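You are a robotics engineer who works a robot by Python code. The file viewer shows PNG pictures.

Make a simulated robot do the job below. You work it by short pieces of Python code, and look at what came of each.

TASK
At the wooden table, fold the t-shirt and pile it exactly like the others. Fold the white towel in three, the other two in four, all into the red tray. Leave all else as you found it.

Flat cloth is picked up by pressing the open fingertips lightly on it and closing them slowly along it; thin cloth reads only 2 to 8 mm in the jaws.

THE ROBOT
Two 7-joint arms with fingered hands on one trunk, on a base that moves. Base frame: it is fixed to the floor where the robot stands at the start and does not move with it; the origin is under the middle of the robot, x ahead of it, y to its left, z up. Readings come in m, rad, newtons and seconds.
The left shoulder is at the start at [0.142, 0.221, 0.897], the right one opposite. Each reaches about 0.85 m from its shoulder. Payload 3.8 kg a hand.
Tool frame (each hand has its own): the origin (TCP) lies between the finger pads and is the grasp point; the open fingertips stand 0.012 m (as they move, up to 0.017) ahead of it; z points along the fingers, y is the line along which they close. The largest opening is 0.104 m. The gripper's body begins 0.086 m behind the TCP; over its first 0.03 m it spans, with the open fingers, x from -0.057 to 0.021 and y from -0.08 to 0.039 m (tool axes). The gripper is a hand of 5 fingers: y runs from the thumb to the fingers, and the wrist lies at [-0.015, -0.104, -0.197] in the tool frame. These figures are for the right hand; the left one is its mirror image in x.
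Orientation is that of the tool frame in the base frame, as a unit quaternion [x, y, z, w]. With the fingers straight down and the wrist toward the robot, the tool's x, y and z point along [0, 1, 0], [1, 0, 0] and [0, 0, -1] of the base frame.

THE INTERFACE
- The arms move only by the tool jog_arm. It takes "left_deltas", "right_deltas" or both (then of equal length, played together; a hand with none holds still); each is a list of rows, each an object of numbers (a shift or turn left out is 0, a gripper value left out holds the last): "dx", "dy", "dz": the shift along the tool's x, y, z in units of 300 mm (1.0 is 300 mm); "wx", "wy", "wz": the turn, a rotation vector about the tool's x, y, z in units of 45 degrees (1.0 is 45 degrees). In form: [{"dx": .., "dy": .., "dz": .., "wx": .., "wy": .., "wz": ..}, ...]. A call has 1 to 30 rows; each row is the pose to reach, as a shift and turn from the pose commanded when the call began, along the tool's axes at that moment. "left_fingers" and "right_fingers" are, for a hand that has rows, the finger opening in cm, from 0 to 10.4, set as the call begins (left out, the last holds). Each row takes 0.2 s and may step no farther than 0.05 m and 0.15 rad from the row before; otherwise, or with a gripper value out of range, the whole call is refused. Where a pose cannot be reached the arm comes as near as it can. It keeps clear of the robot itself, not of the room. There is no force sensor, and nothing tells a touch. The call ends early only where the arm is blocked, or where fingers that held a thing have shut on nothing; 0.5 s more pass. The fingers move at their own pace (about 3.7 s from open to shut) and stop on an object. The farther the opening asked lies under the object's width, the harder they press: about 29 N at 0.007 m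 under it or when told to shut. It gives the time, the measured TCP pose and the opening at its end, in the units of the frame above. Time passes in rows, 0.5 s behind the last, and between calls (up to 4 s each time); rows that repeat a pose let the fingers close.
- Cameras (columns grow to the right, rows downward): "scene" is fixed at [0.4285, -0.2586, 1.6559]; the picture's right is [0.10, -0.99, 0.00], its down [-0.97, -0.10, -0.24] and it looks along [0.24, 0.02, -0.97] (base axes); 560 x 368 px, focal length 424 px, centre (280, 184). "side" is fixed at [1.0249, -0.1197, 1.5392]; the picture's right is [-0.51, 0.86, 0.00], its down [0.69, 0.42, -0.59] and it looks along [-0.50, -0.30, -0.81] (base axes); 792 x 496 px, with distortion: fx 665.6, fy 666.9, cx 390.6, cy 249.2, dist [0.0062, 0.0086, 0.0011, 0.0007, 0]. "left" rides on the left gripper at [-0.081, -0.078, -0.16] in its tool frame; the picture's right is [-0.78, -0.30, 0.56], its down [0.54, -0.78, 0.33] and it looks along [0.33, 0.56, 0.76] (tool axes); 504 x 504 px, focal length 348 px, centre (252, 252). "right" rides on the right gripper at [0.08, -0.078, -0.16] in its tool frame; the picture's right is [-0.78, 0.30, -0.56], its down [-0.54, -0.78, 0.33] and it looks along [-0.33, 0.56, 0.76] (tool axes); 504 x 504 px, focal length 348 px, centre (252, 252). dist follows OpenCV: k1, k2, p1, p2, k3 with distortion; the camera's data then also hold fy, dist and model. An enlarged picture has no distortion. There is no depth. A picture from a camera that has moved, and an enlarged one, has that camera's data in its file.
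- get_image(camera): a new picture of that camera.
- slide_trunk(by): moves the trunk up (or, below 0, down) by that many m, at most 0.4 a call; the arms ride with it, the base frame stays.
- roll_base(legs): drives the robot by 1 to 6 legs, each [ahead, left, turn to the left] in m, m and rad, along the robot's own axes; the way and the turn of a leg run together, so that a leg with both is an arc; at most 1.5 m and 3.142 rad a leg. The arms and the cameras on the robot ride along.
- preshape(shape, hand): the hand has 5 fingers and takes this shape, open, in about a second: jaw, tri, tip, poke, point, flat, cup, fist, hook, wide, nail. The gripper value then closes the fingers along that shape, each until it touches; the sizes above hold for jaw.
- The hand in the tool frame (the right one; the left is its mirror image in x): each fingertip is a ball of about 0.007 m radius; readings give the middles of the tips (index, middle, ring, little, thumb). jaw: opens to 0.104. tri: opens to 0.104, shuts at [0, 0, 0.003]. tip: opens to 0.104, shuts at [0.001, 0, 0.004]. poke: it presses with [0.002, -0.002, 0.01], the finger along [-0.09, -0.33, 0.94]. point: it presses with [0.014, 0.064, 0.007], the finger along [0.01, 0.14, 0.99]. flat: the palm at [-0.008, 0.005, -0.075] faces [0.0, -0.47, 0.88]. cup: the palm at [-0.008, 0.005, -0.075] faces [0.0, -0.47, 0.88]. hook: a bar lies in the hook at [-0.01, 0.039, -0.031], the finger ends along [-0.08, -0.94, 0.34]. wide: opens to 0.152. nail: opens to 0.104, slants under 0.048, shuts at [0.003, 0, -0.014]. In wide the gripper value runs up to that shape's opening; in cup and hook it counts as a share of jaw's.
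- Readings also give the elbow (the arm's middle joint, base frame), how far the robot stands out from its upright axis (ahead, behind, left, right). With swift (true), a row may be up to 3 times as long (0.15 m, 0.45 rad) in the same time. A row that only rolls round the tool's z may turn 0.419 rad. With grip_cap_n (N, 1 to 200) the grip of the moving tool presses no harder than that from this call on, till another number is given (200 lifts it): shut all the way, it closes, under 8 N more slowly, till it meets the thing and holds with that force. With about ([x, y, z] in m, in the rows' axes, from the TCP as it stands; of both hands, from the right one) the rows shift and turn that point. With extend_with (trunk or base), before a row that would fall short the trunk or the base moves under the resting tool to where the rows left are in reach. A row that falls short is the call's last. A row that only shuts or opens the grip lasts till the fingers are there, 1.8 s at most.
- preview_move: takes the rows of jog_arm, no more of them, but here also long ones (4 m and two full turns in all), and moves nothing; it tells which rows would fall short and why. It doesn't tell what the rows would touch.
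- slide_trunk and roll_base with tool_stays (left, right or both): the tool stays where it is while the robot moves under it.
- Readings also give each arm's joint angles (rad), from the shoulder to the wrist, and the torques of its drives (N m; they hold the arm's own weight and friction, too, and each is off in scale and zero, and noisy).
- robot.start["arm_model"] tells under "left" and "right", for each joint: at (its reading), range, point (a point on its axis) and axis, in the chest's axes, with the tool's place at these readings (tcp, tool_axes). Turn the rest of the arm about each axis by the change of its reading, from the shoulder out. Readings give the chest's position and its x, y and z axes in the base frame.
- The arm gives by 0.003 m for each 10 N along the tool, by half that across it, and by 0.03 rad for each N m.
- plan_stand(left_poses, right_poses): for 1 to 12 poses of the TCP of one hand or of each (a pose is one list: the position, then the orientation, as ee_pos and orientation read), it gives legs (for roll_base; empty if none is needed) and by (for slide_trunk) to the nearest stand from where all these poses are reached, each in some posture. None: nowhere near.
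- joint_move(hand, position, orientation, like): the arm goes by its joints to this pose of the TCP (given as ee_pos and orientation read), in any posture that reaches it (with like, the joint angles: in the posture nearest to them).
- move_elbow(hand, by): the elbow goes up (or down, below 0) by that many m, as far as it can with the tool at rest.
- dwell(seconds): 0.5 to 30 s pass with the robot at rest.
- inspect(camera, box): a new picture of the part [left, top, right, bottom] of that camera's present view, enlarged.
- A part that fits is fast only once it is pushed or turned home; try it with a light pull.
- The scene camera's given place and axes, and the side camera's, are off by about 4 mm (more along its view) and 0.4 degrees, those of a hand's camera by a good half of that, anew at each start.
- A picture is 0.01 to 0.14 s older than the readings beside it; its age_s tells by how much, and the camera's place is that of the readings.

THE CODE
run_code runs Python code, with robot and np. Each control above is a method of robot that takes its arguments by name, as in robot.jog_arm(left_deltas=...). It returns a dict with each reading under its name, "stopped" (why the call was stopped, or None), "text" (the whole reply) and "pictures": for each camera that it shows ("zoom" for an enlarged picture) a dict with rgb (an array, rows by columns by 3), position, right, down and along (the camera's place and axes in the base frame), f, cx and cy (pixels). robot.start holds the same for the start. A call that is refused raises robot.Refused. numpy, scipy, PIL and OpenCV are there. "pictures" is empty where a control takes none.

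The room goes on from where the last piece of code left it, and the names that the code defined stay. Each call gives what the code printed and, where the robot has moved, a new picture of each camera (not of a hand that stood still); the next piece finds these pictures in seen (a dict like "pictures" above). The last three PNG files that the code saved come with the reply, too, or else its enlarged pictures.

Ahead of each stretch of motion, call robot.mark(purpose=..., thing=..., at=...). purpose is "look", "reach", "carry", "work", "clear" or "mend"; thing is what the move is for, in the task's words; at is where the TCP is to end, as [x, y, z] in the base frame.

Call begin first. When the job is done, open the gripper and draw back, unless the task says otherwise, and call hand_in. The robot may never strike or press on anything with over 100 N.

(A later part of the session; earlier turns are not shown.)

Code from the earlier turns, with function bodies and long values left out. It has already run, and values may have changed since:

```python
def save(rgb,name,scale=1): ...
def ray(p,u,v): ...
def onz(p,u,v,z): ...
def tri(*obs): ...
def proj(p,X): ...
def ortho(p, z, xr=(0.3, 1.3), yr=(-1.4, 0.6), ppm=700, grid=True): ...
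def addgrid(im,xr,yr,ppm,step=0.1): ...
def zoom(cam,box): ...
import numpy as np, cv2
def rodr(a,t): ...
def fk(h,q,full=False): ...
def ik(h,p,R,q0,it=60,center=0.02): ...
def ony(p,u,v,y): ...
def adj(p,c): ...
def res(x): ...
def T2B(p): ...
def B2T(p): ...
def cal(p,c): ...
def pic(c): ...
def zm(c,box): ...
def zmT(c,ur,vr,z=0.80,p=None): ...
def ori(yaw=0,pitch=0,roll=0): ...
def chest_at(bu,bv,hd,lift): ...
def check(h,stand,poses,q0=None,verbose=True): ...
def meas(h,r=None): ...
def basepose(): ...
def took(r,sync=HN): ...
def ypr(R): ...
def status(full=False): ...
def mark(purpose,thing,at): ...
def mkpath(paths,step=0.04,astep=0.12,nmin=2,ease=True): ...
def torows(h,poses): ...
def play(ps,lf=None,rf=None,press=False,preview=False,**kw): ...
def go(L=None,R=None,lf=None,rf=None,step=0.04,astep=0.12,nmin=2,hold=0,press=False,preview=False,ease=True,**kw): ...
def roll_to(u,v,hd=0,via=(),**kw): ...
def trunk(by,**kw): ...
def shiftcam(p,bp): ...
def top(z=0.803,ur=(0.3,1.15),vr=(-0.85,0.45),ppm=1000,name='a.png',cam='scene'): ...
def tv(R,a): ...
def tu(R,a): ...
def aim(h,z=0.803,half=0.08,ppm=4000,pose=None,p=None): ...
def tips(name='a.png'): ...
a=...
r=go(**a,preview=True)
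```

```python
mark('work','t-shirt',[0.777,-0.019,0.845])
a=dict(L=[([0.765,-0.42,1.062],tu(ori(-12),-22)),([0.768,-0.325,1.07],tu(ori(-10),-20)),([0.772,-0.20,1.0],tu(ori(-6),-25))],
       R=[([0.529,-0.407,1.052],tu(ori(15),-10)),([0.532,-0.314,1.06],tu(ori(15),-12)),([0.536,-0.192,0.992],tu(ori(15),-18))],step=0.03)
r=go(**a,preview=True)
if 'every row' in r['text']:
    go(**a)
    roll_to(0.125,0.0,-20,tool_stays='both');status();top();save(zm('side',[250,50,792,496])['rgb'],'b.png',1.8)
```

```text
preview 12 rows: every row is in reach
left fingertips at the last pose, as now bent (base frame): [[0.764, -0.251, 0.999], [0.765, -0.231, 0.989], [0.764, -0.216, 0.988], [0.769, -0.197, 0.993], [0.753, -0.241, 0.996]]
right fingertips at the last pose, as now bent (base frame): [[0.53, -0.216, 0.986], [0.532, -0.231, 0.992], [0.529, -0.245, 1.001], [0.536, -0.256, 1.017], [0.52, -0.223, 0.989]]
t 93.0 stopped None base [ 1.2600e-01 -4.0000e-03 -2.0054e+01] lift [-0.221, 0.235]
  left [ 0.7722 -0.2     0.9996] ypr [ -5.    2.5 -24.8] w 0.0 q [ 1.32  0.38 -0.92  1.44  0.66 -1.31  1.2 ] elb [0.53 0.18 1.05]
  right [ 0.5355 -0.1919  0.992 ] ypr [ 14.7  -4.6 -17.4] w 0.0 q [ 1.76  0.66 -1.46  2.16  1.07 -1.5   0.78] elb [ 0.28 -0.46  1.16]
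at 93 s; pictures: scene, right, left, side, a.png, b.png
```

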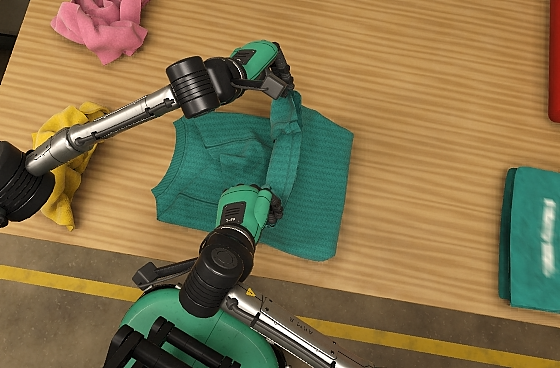

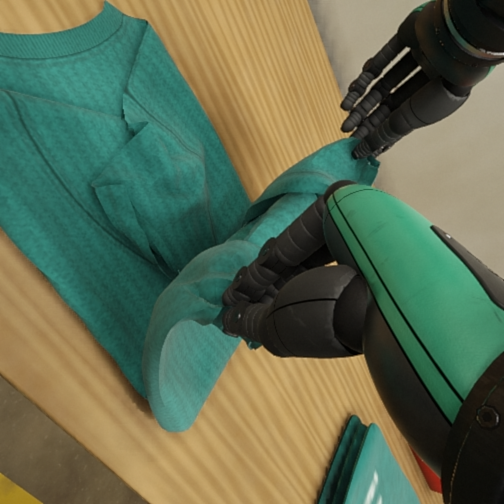

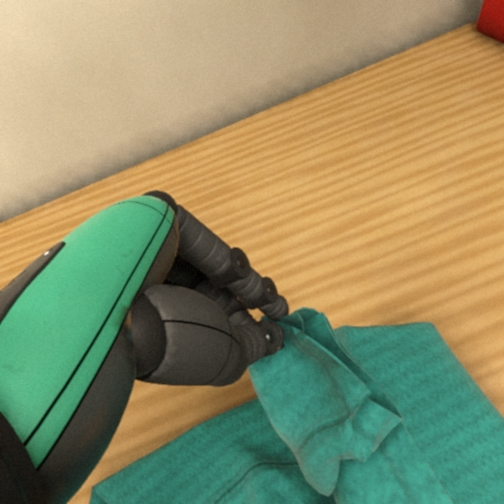

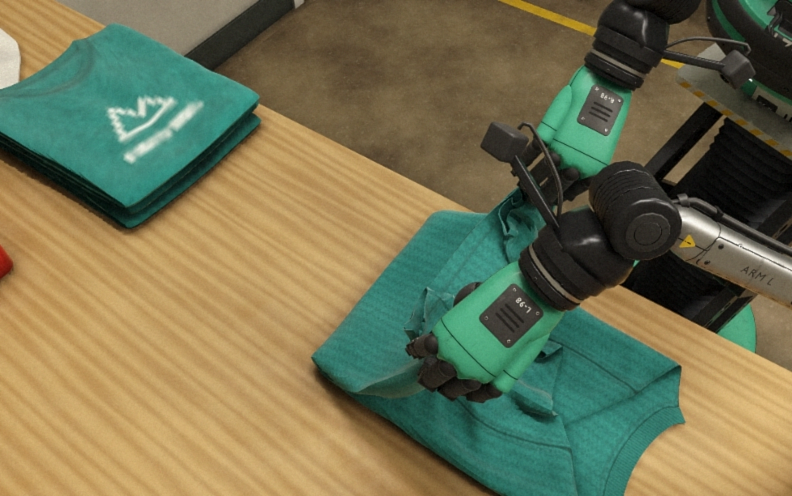

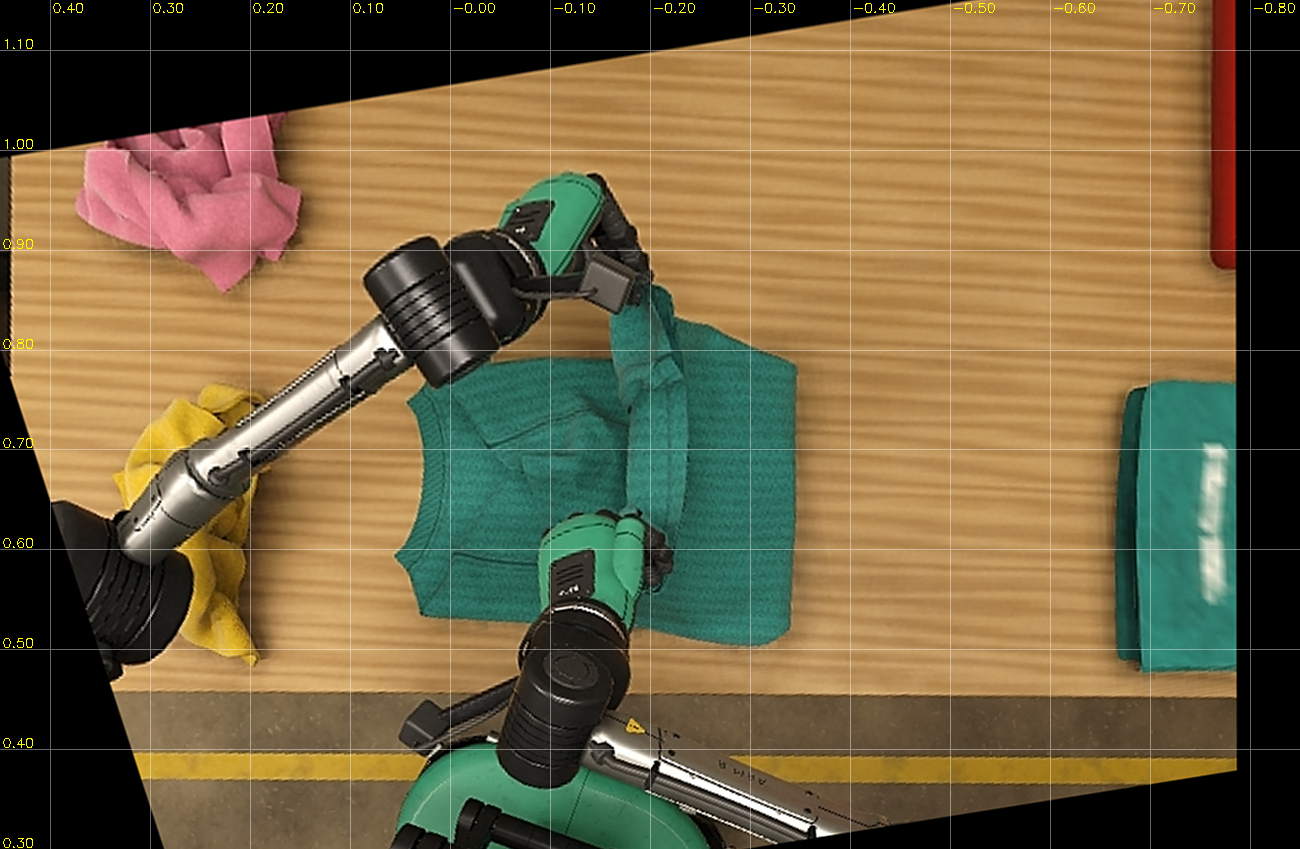

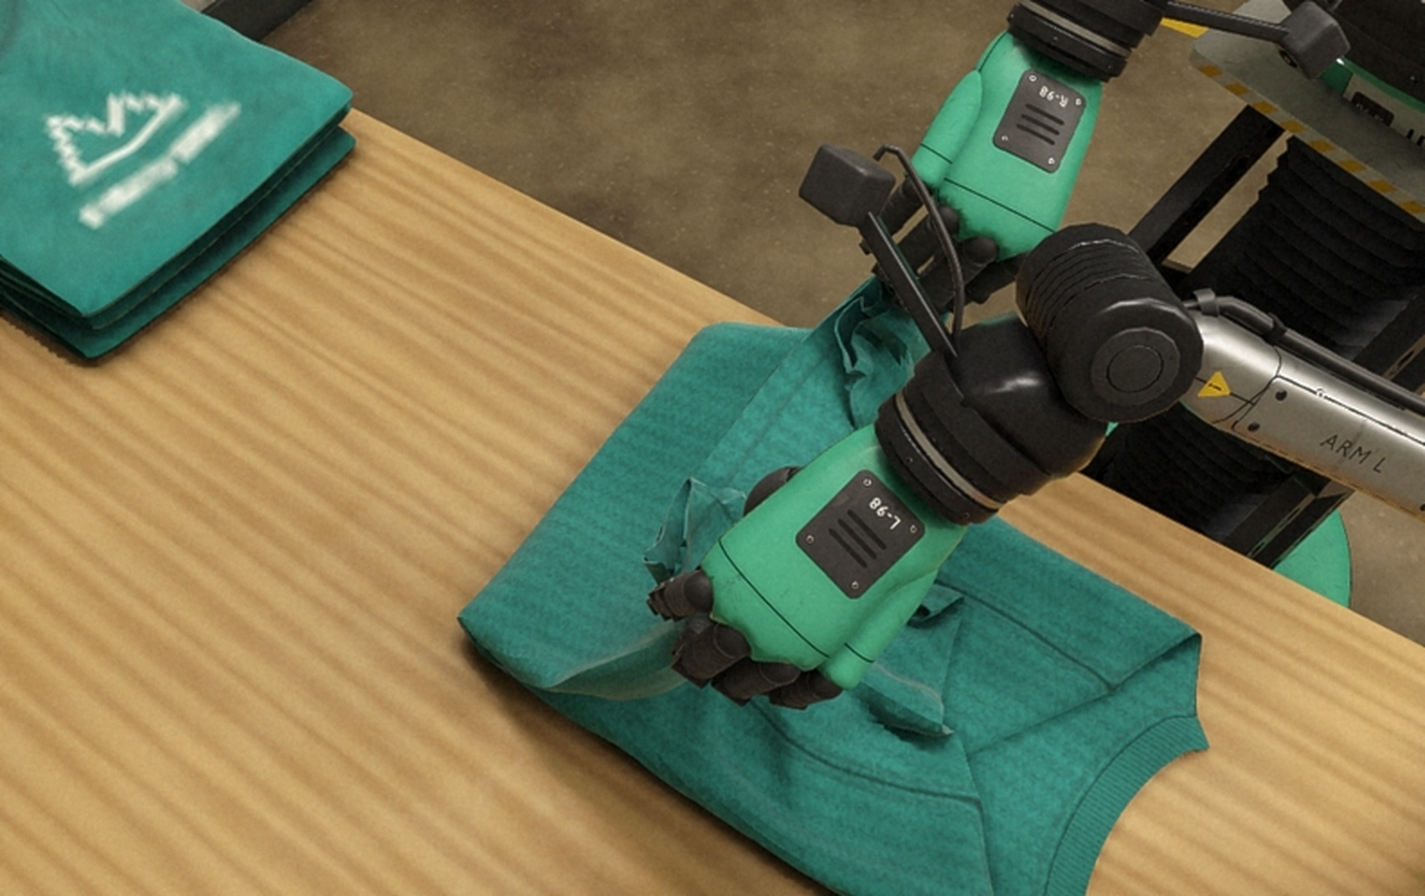

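```python
a=dict(L=[([0.780,-0.115,0.93],tu(ori(-4),-40)),([0.784,-0.035,0.868],tu(ori(-2),-52))],
       R=[([0.534,-0.108,0.923],tu(ori(10),-32)),([0.533,-0.03,0.862],tu(ori(5),-42))],step=0.025)
r=go(**a,preview=True)
if 'every row' in r['text']:
    go(**a);status();top();save(zm('side',[300,130,792,496])['rgb'],'b.png',1.8)
```

```text
preview 10 rows: every row is in reach
left fingertips at the last pose, as now bent (base frame): [[0.786, -0.085, 0.872], [0.785, -0.072, 0.854], [0.783, -0.059, 0.847], [0.787, -0.04, 0.842], [0.774, -0.078, 0.866]]
right fingertips at the last pose, as now bent (base frame): [[0.537, -0.057, 0.855], [0.536, -0.068, 0.867], [0.531, -0.078, 0.881], [0.535, -0.082, 0.9], [0.525, -0.061, 0.861]]
t 95.8 stopped None base [ 1.2600e-01 -4.0000e-03 -2.0168e+01] lift [-0.221, 0.235]
  left [ 0.7844 -0.0342  0.8684] ypr [ -1.1   1.6 -52. ] w 0.0 q [ 0.69  0.92 -0.7   1.66  1.01 -0.5   1.12] elb [0.44 0.36 0.99]
  right [ 0.5332 -0.0293  0.8624] ypr [  3.6  -3.3 -42. ] w 0.0 q [ 1.5  -0.2  -1.77  1.63  0.61 -1.96  1.09] elb [ 0.39 -0.24  1.08]
at 96 s; pictures: scene, right, left, side, a.png, b.png
```

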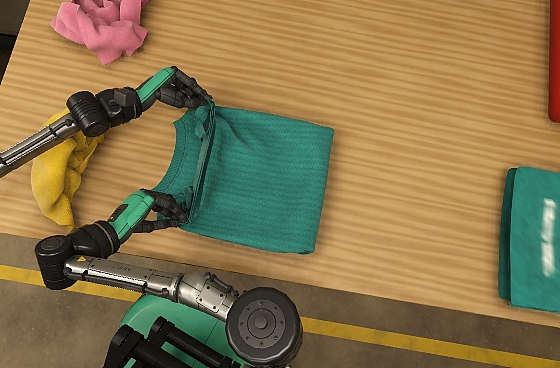

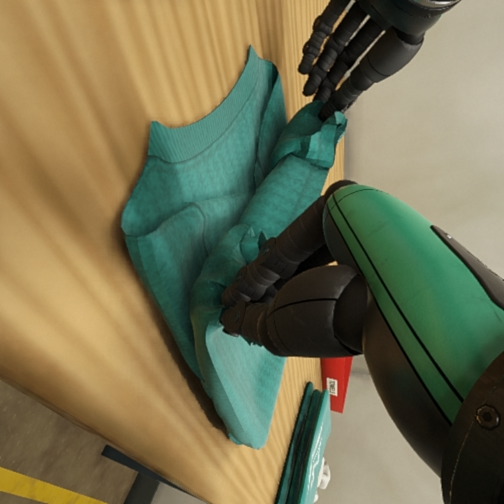

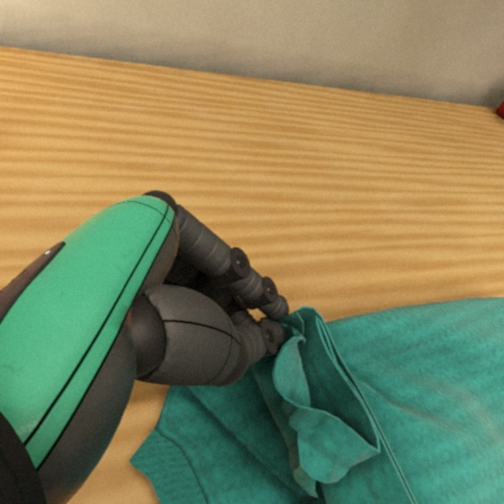

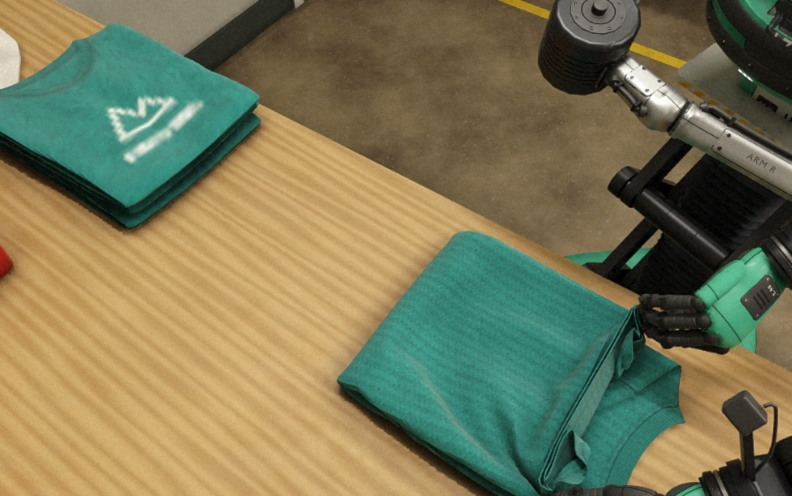

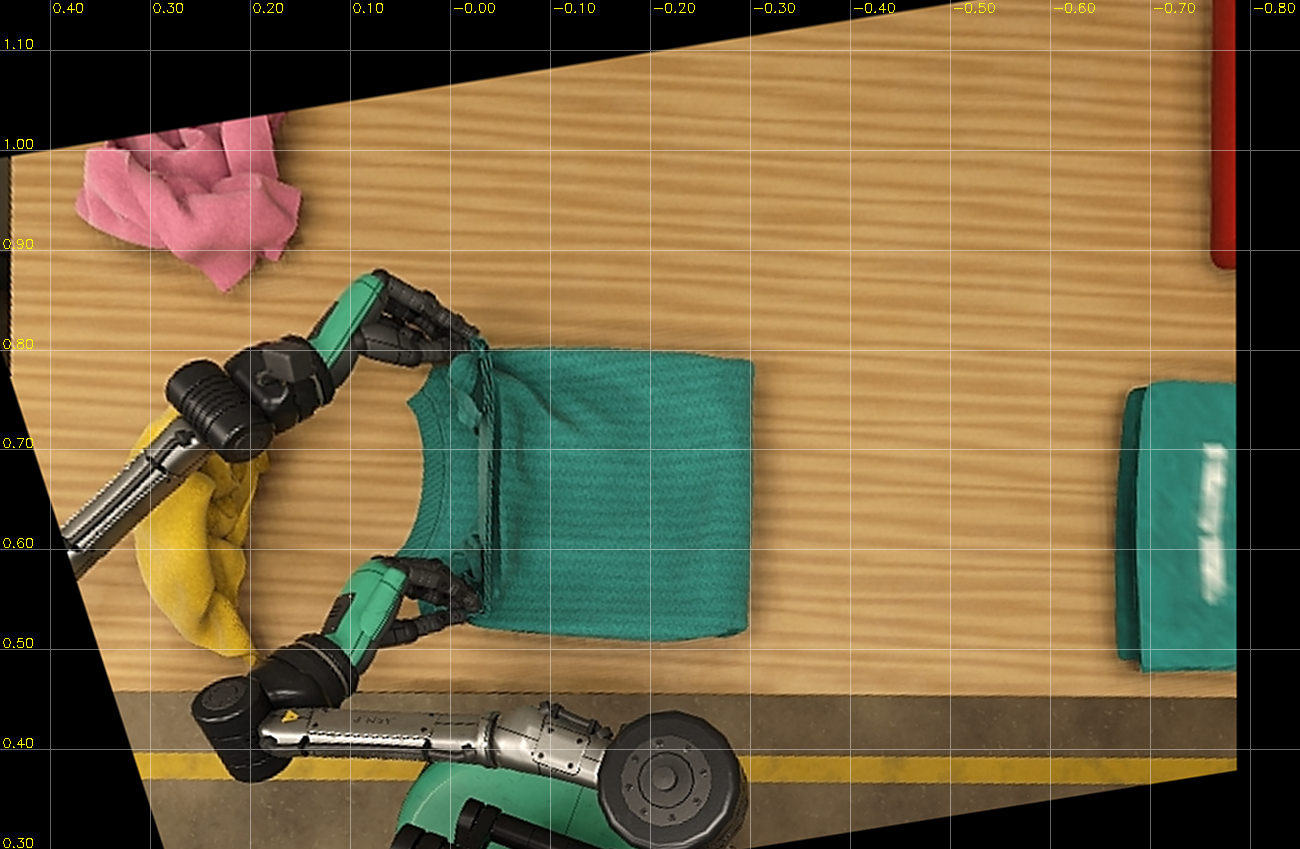

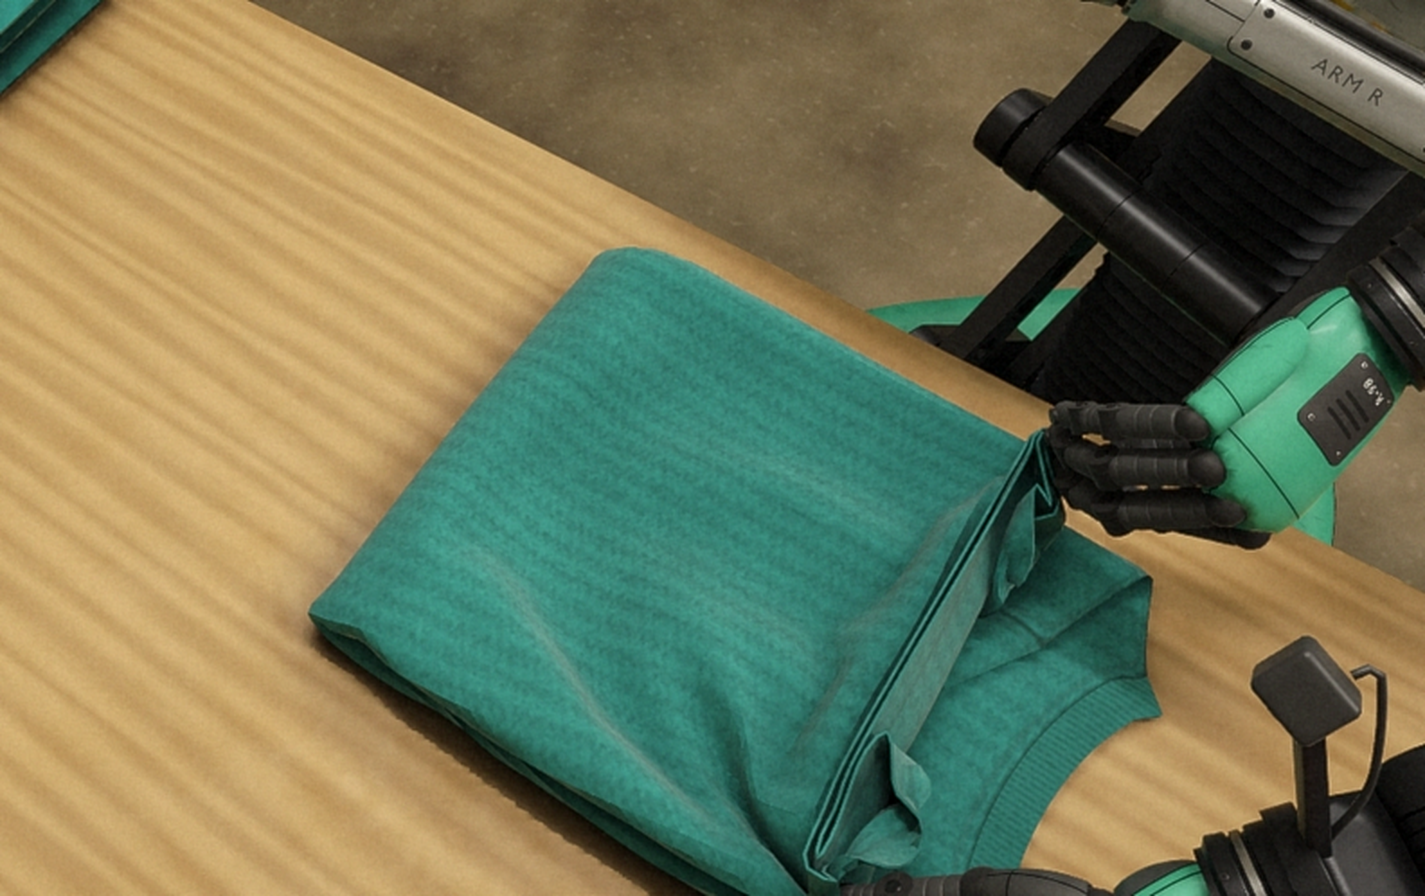

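```python
a=dict(L=[([0.785,-0.018,0.858],tu(ori(-2),-52)),([0.785,-0.006,0.847],tu(ori(-2),-50))],
       R=[([0.533,-0.012,0.851],tu(ori(5),-42)),([0.533,-0.001,0.838],tu(ori(5),-42))],step=0.012)
r=go(**a,preview=True)
if 'every row' in r['text']:
    go(**a)
    mark('clear','t-shirt',[0.787,0.0,0.87])
    go(L=[([0.793,-0.002,0.848],tu(ori(-2),-50))],R=[([0.525,0.002,0.839],tu(ori(5),-42))],lf=3,rf=3,nmin=4)
    status();top();save(zm('side',[300,130,792,496])['rgb'],'b.png',1.8)
```

```text
preview 5 rows: every row is in reach
left fingertips at the last pose, as now bent (base frame): [[0.788, -0.057, 0.851], [0.787, -0.044, 0.833], [0.785, -0.03, 0.826], [0.789, -0.011, 0.822], [0.776, -0.05, 0.844]]
right fingertips at the last pose, as now bent (base frame): [[0.538, -0.029, 0.831], [0.537, -0.04, 0.842], [0.532, -0.049, 0.856], [0.536, -0.053, 0.876], [0.527, -0.033, 0.836]]
t 99.0 stopped None base [ 1.2600e-01 -4.0000e-03 -2.0054e+01] lift [-0.221, 0.235]
  left [ 0.7934 -0.0026  0.8486] ypr [ -1.5   1.6 -49.7] w 0.0307 q [ 0.69  0.96 -0.72  1.6   1.15 -0.46  0.97] elb [0.44 0.37 1.  ]
  right [0.5248 0.002  0.839 ] ypr [  3.7  -3.4 -42.1] w 0.0304 q [ 1.27 -0.28 -1.71  1.52  0.36 -2.01  0.97] elb [ 0.37 -0.21  1.02]
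at 99 s; pictures: scene, right, left, side, a.png, b.png
```

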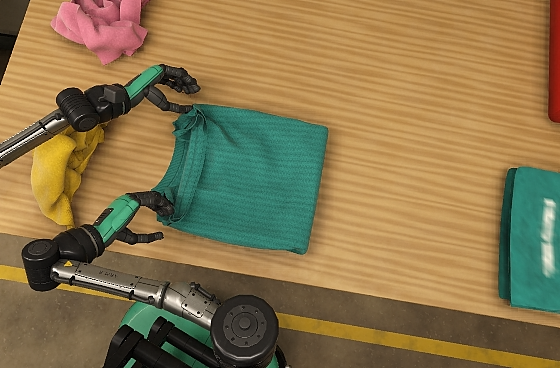

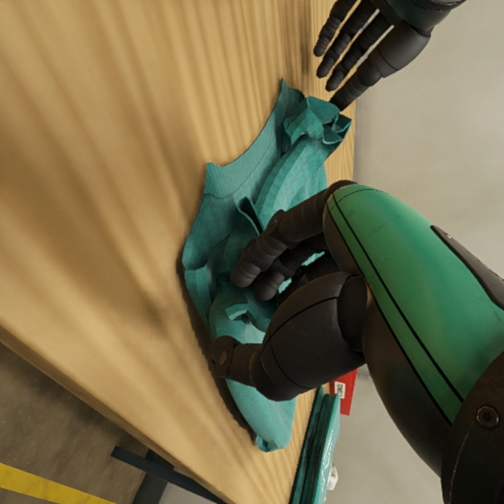

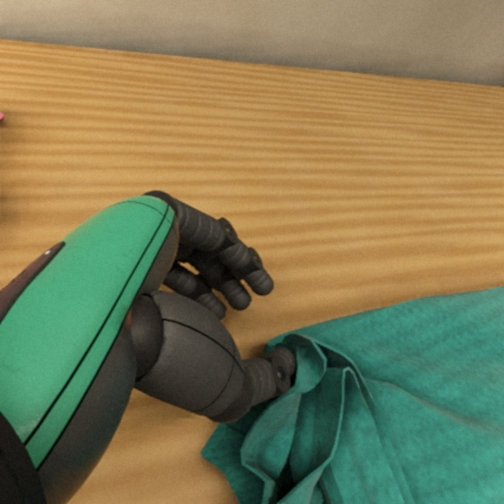

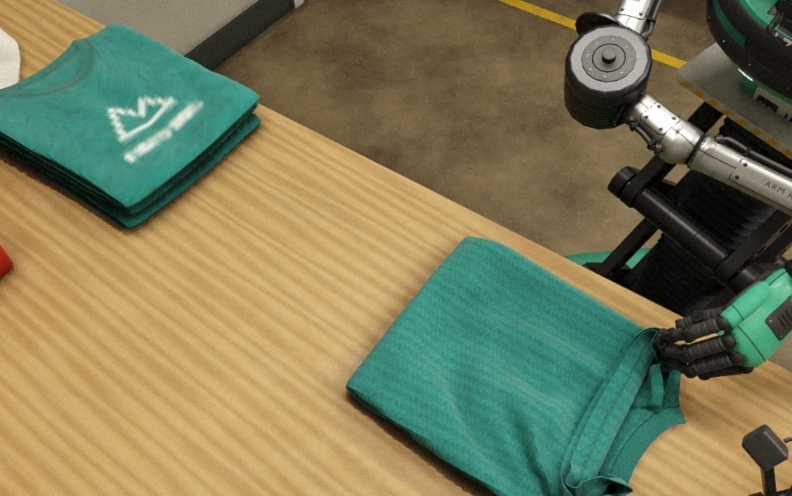

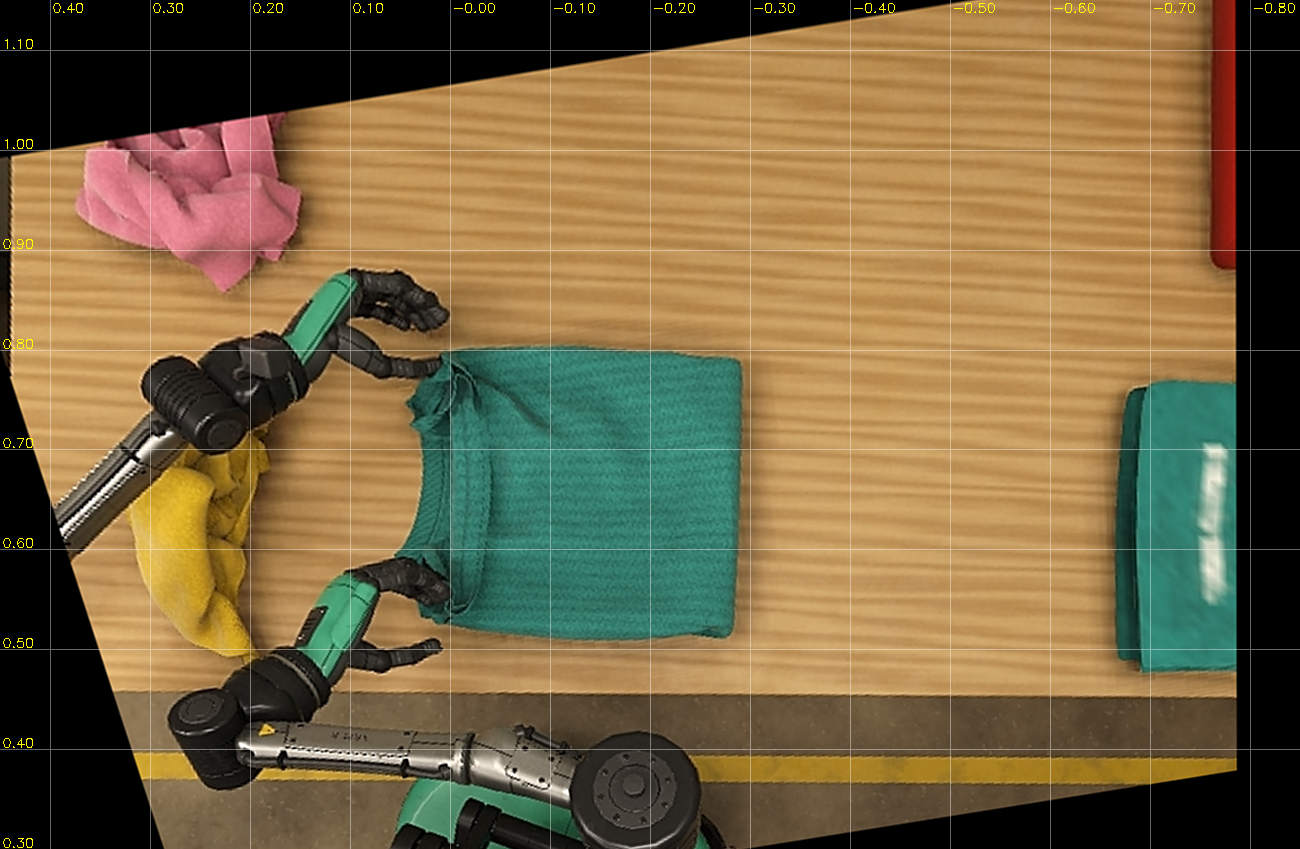

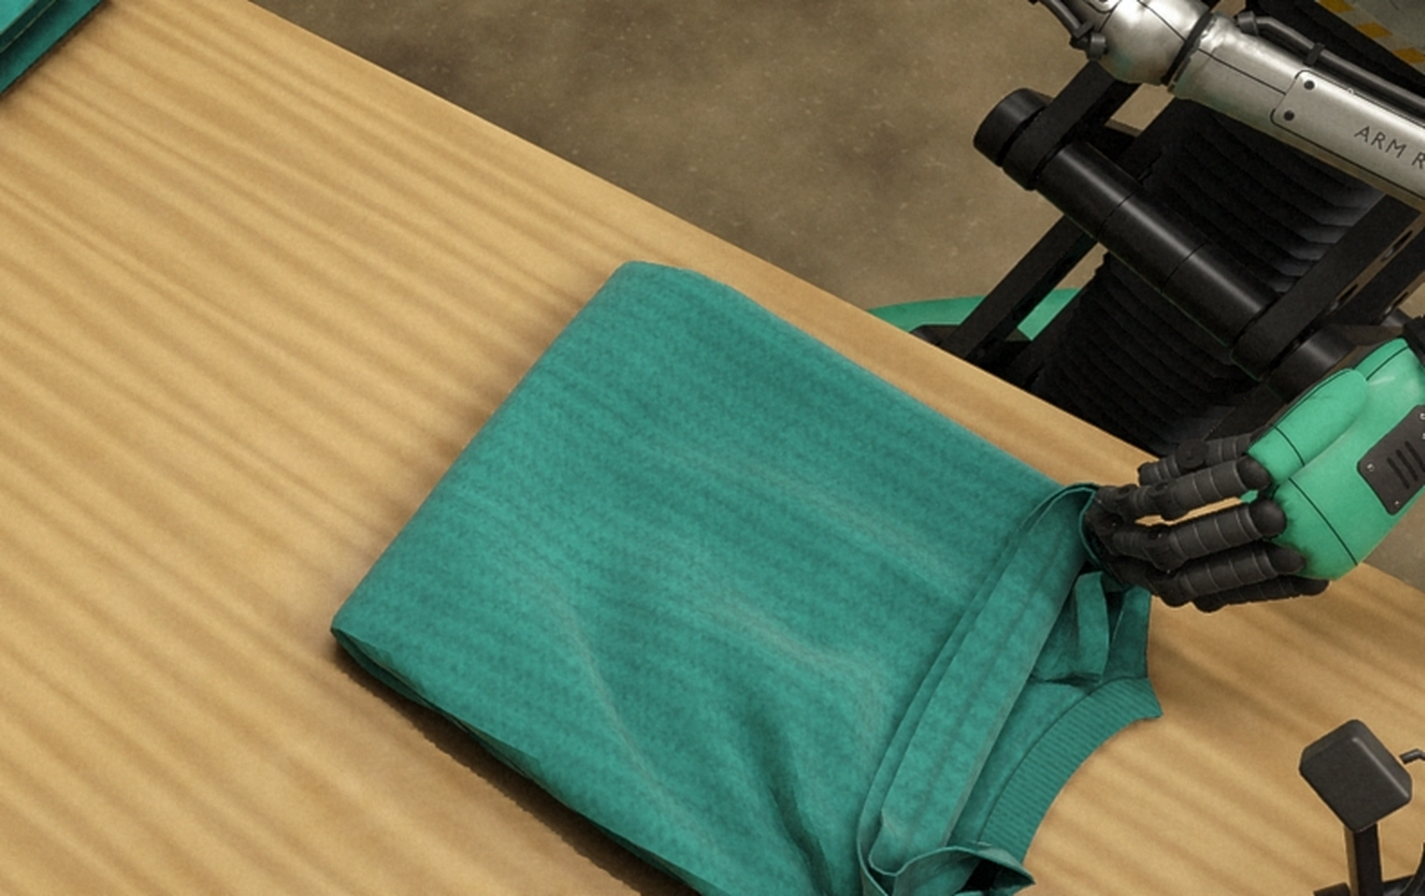

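```python
mark('reach','t-shirt',[0.785,-0.005,0.875])
go(L=[([0.797,0.005,0.868],tu(ori(-2),-35)),([0.79,-0.005,0.885],ori(-5))],R=[([0.523,0.008,0.862],tu(ori(5),-30)),([0.53,-0.003,0.885],ori(8))],step=0.03,astep=0.14)
status();top(z=0.815);save(zm('side',[500,280,792,496])['rgb'],'b.png',1.8)
save(np.hstack([zm('left',[130,170,480,504])['rgb'],zm('right',[30,170,380,504])['rgb']]),'c.png',1.6)
```

```text
t 101.4 stopped None base [ 1.2600e-01 -4.0000e-03 -2.0054e+01] lift [-0.221, 0.235]
  left [ 0.7903 -0.0045  0.8853] ypr [-4.7 -0.   0.2] w 0.0311 q [ 1.15  0.74 -0.98  1.62  0.63 -1.39  0.97] elb [0.5  0.29 1.03]
  right [ 0.53   -0.0027  0.8854] ypr [ 8.2 -0.1  0.2] w 0.0304 q [ 1.2   0.19 -1.37  2.    0.54 -1.59  1.12] elb [ 0.33 -0.34  1.  ]
at 101 s; pictures: scene, right, left, side, a.png, b.png, c.png
```

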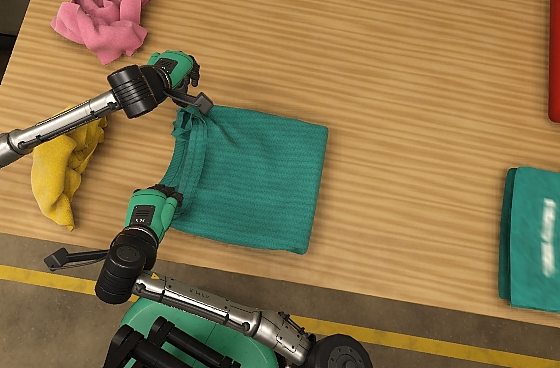

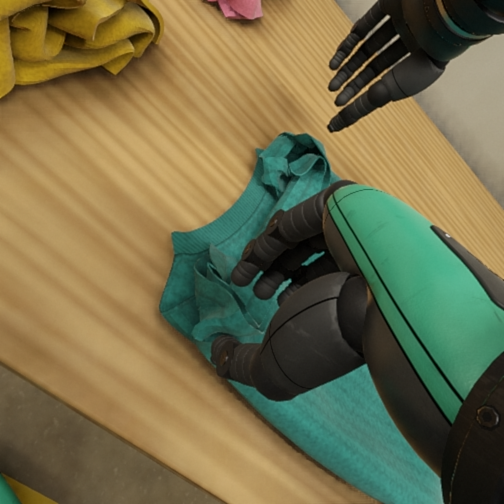

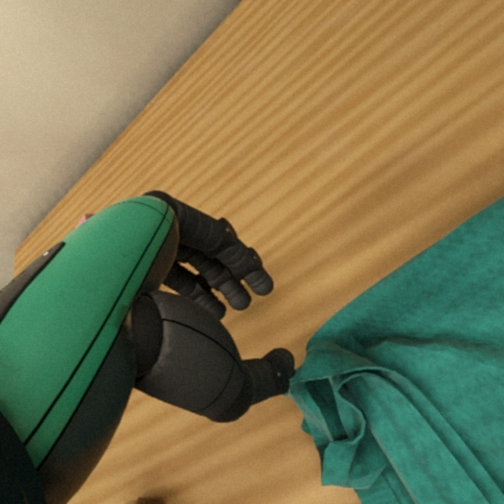

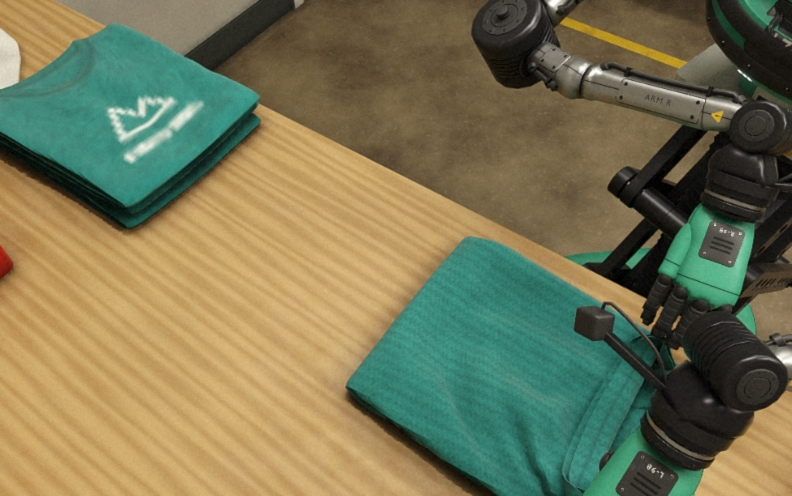

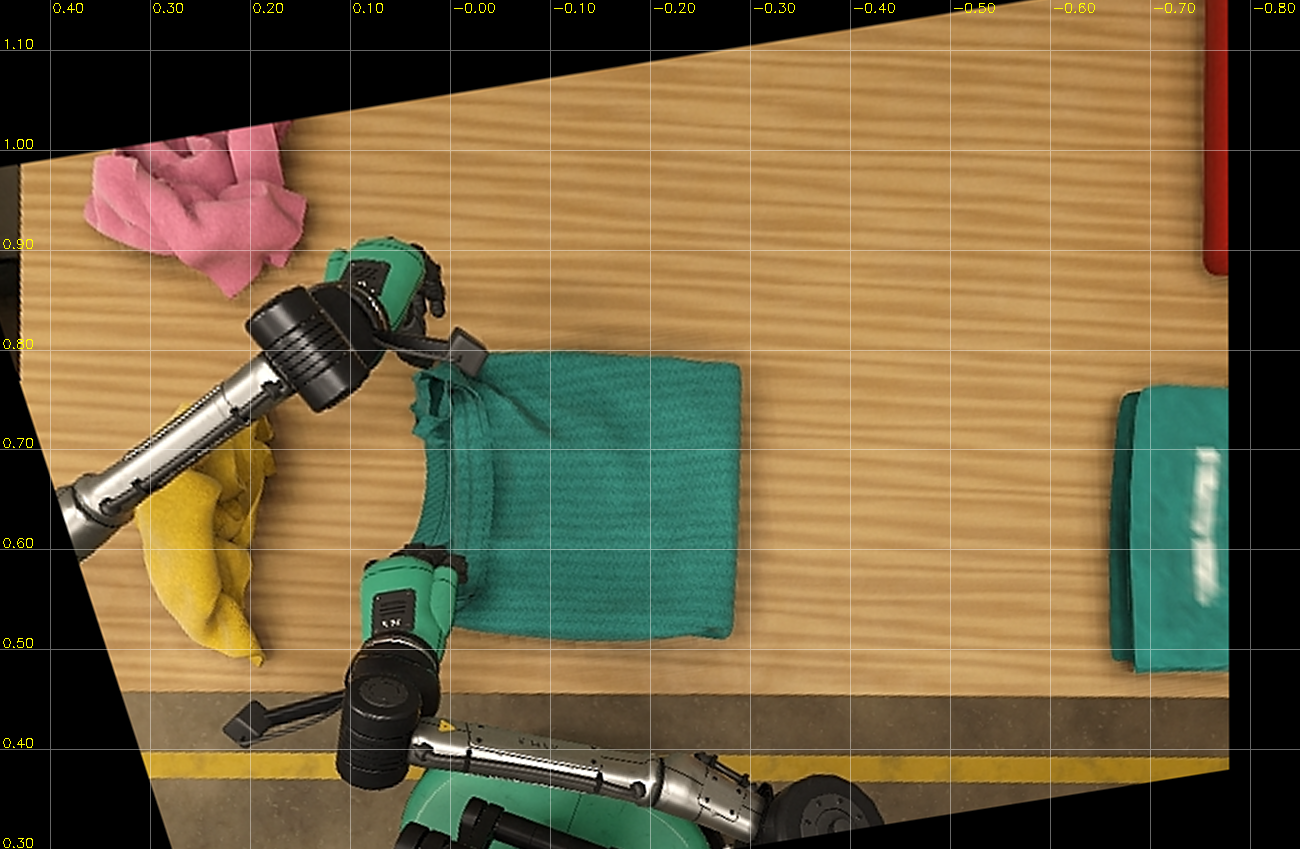

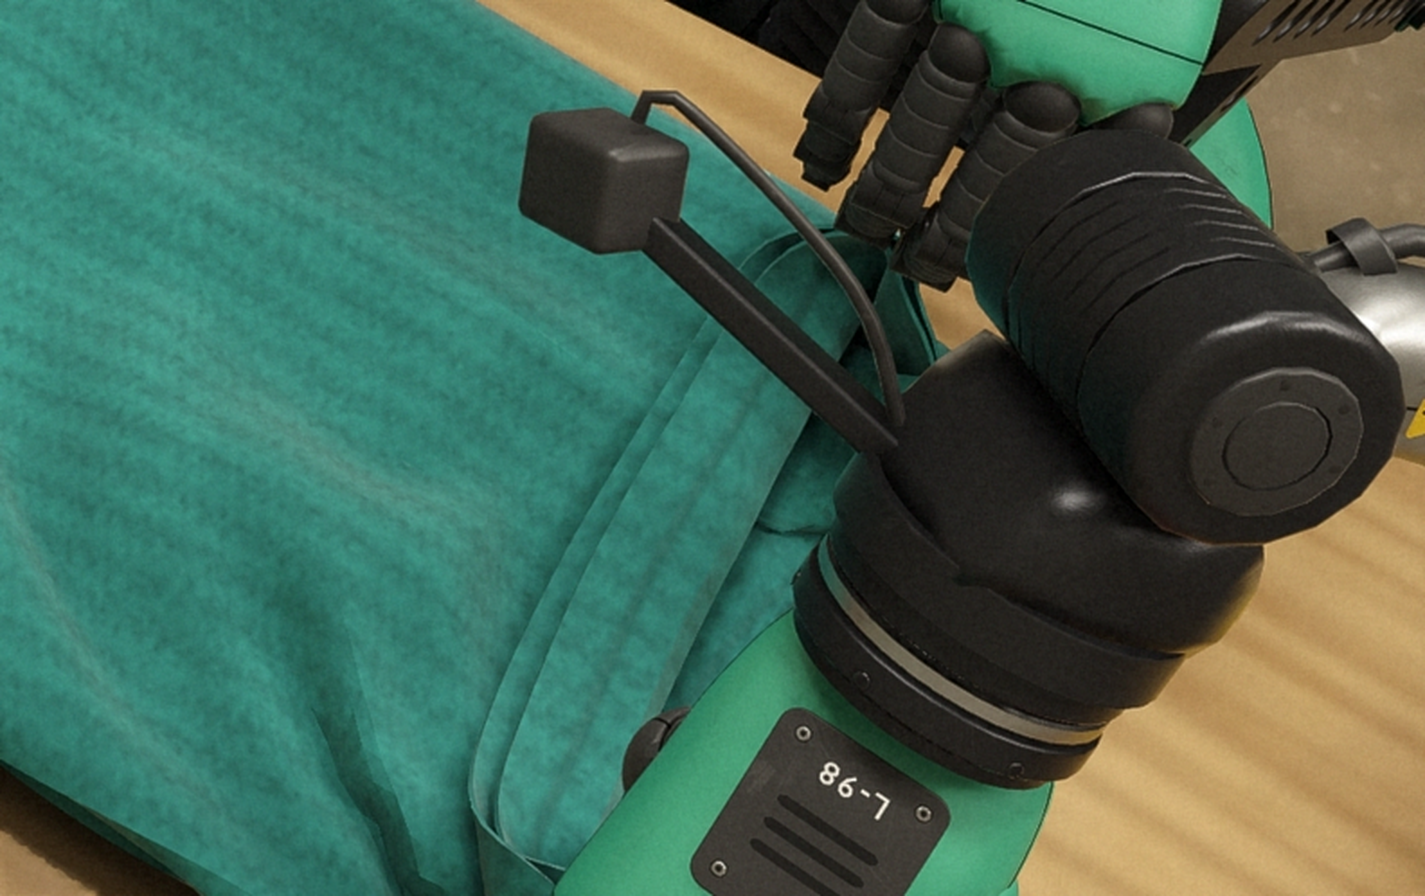

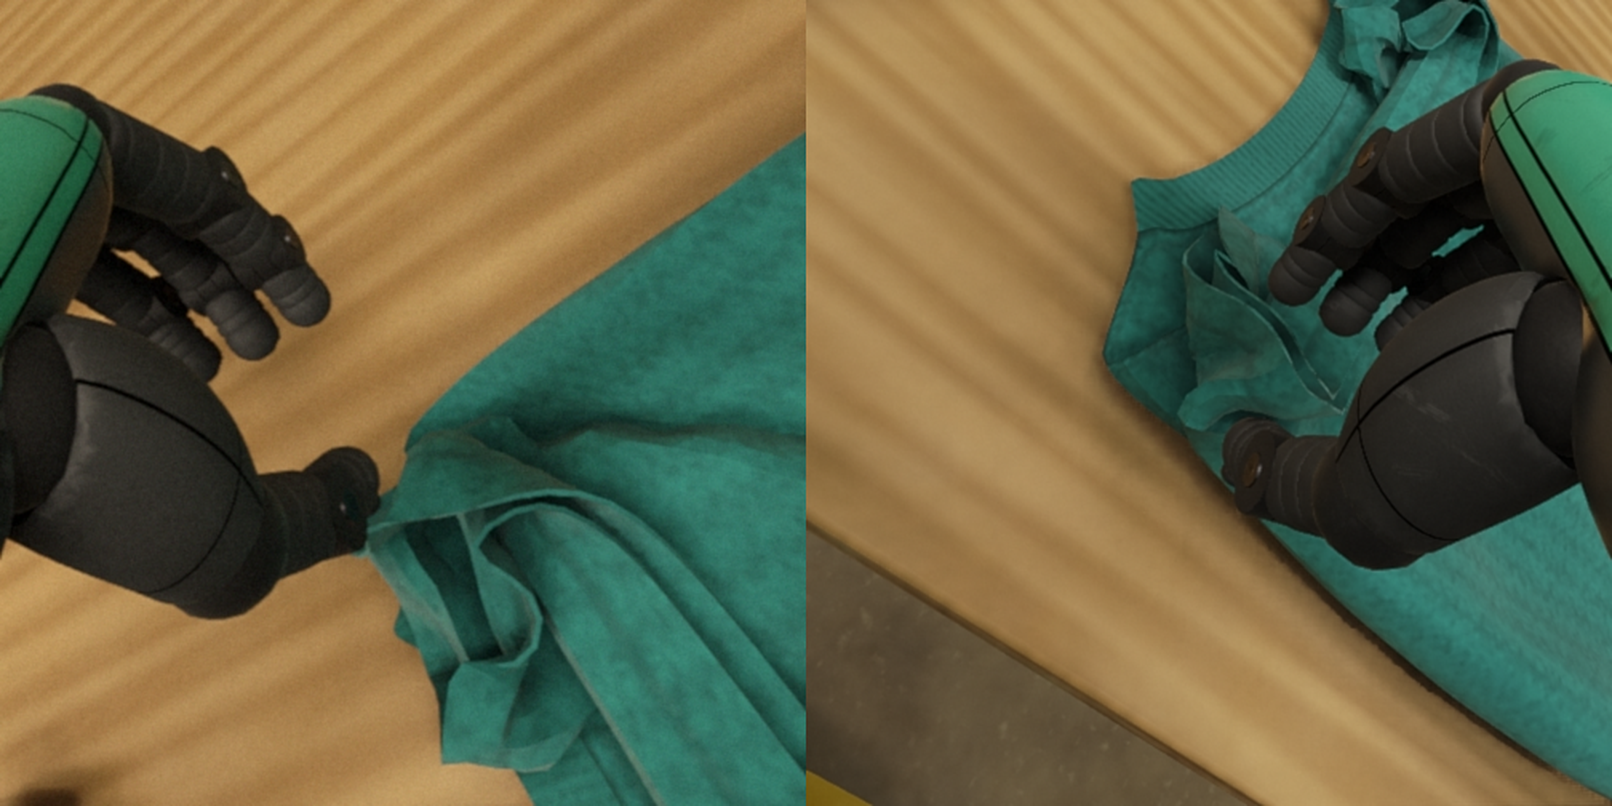

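```python
from scipy import ndimage as ndi
def hmap(ps,ur,vr,zr=(0.798,0.87),dz=0.002,ppm=1000,win=11):
    zs=np.arange(zr[0],zr[1],dz);best=None;sc_=[]
    for z in zs:
        ims=[]
        for p in ps:
            o=ortho(p,z,ur,vr,ppm,grid=False).astype(np.float32);g=np.log(o.sum(2)+20)
            g=cv2.GaussianBlur(g,(0,0),0.8)-cv2.GaussianBlur(g,(0,0),5);ims.append(g)
        tot=0;n=0
        for i in range(len(ims)):
            for j in range(i):
                a,b=ims[i],ims[j];f=lambda x:cv2.GaussianBlur(x,(0,0),win/2)
                tot=tot+f(a*b)/np.sqrt(f(a*a)*f(b*b)+1e-10);n+=1
        sc_.append(tot/n)
    sc_=np.array(sc_);sc_=ndi.gaussian_filter(sc_,(0.7,2,2))
    return zs[sc_.argmax(0)],sc_.max(0)
def showh(H,C,ur,vr,ppm=1000,zr=(0.80,0.86),k=2,thr=0.25):
    im=cv2.applyColorMap(np.clip((H-zr[0])/(zr[1]-zr[0])*255,0,255).astype(np.uint8),cv2.COLORMAP_TURBO)[...,::-1].copy()
    im[C<thr]=40
    im=cv2.resize(im,None,fx=k,fy=k,interpolation=cv2.INTER_NEAREST)
    im=addgrid(im,ur,vr,ppm*k,0.05)
    for u in np.arange(ur[0]+0.02,ur[1],0.04):
        for v in np.arange(vr[0]+0.02,vr[1],0.04):
            i,j=int((ur[1]-u)*ppm),int((vr[1]-v)*ppm)
            if i<H.shape[0] and j<H.shape[1] and C[i,j]>thr: cv2.putText(im,'%d'%round((H[i,j]-0.8)*1000),(j*k-8,i*k+4),0,.45,(255,255,255),1)
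    return im
ur,vr=(0.48,0.83),(-0.33,0.09)
A=zmT('scene',ur,vr);B=zmT('side',ur,vr)
H,C=hmap([A,B],ur,vr);save(np.hstack([showh(H,C,ur,vr),addgrid(ortho(A,0.825,ur,vr,2000,False),ur,vr,2000,0.05)]),'a.png')
```

```text
at 101 s; pictures: a.png
```

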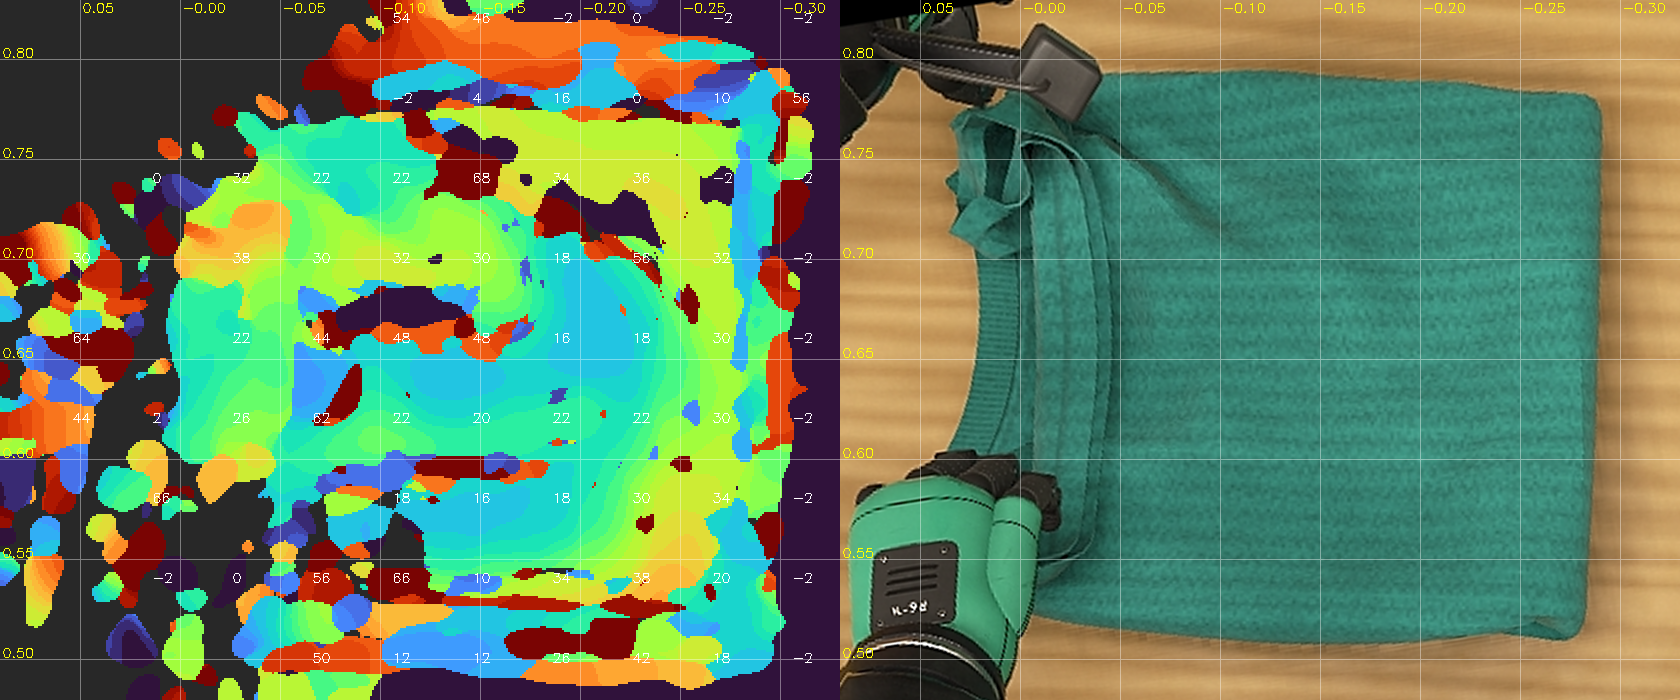

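```python
gL=np.array([0.777,-0.006,0.8165]);gR=np.array([0.540,-0.006,0.8135])
oL=tu(ori(-3,-5),-5);oR=tu(ori(3,6),-8)
mark('reach','t-shirt',gL)
go(L=[(gL+[0.002,0,0.04],oL),(gL,oL)],R=[(gR+[-0.002,0,0.04],oR),(gR,oR)],lf=3.8,rf=3.8,step=0.015,press=True);status(True)
save(np.hstack([aim('left',0.806),aim('right',0.806)]),'b.png');tips()
```

```text
off left [-0.0007 -0.0007  0.0026] 0.006
  off right [-0.     -0.0008  0.0001] 0.009
t 103.3 stopped None base [ 1.2600e-01 -4.0000e-03 -2.0054e+01] lift [-0.221, 0.235]
  left [ 0.7763 -0.0067  0.8191] ypr [-3.7 -4.6 -5.2] w 0.0382 q [ 1.03  0.74 -0.96  1.57  0.66 -1.26  1.01] elb [0.49 0.29 1.01]
    tips [[-0.0068, 0.0264, 0.0038], [0.0112, 0.0266, 0.0027], [0.0286, 0.026, 0.0], [0.0426, 0.0295, -0.0119], [0.0006, -0.0264, 0.0027]] tq [12.38, 0.0, 6.4, 2.44, 0.12, 0.2, 0.23]
  right [ 0.54   -0.0068  0.8136] ypr [ 3.5  5.9 -8.1] w 0.0372 q [ 1.16  0.13 -1.58  1.89  0.26 -1.58  1.25] elb [ 0.33 -0.32  0.99]
    tips [[0.0058, 0.0264, 0.0039], [-0.0114, 0.0257, 0.0039], [-0.0279, 0.027, 0.0013], [-0.0426, 0.0288, -0.012], [0.0002, -0.0276, 0.0032]] tq [8.1, -2.29, 4.37, 3.55, -0.3, 0.13, 0.01]
at 103 s; pictures: scene, right, left, side, b.png, a.png
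```

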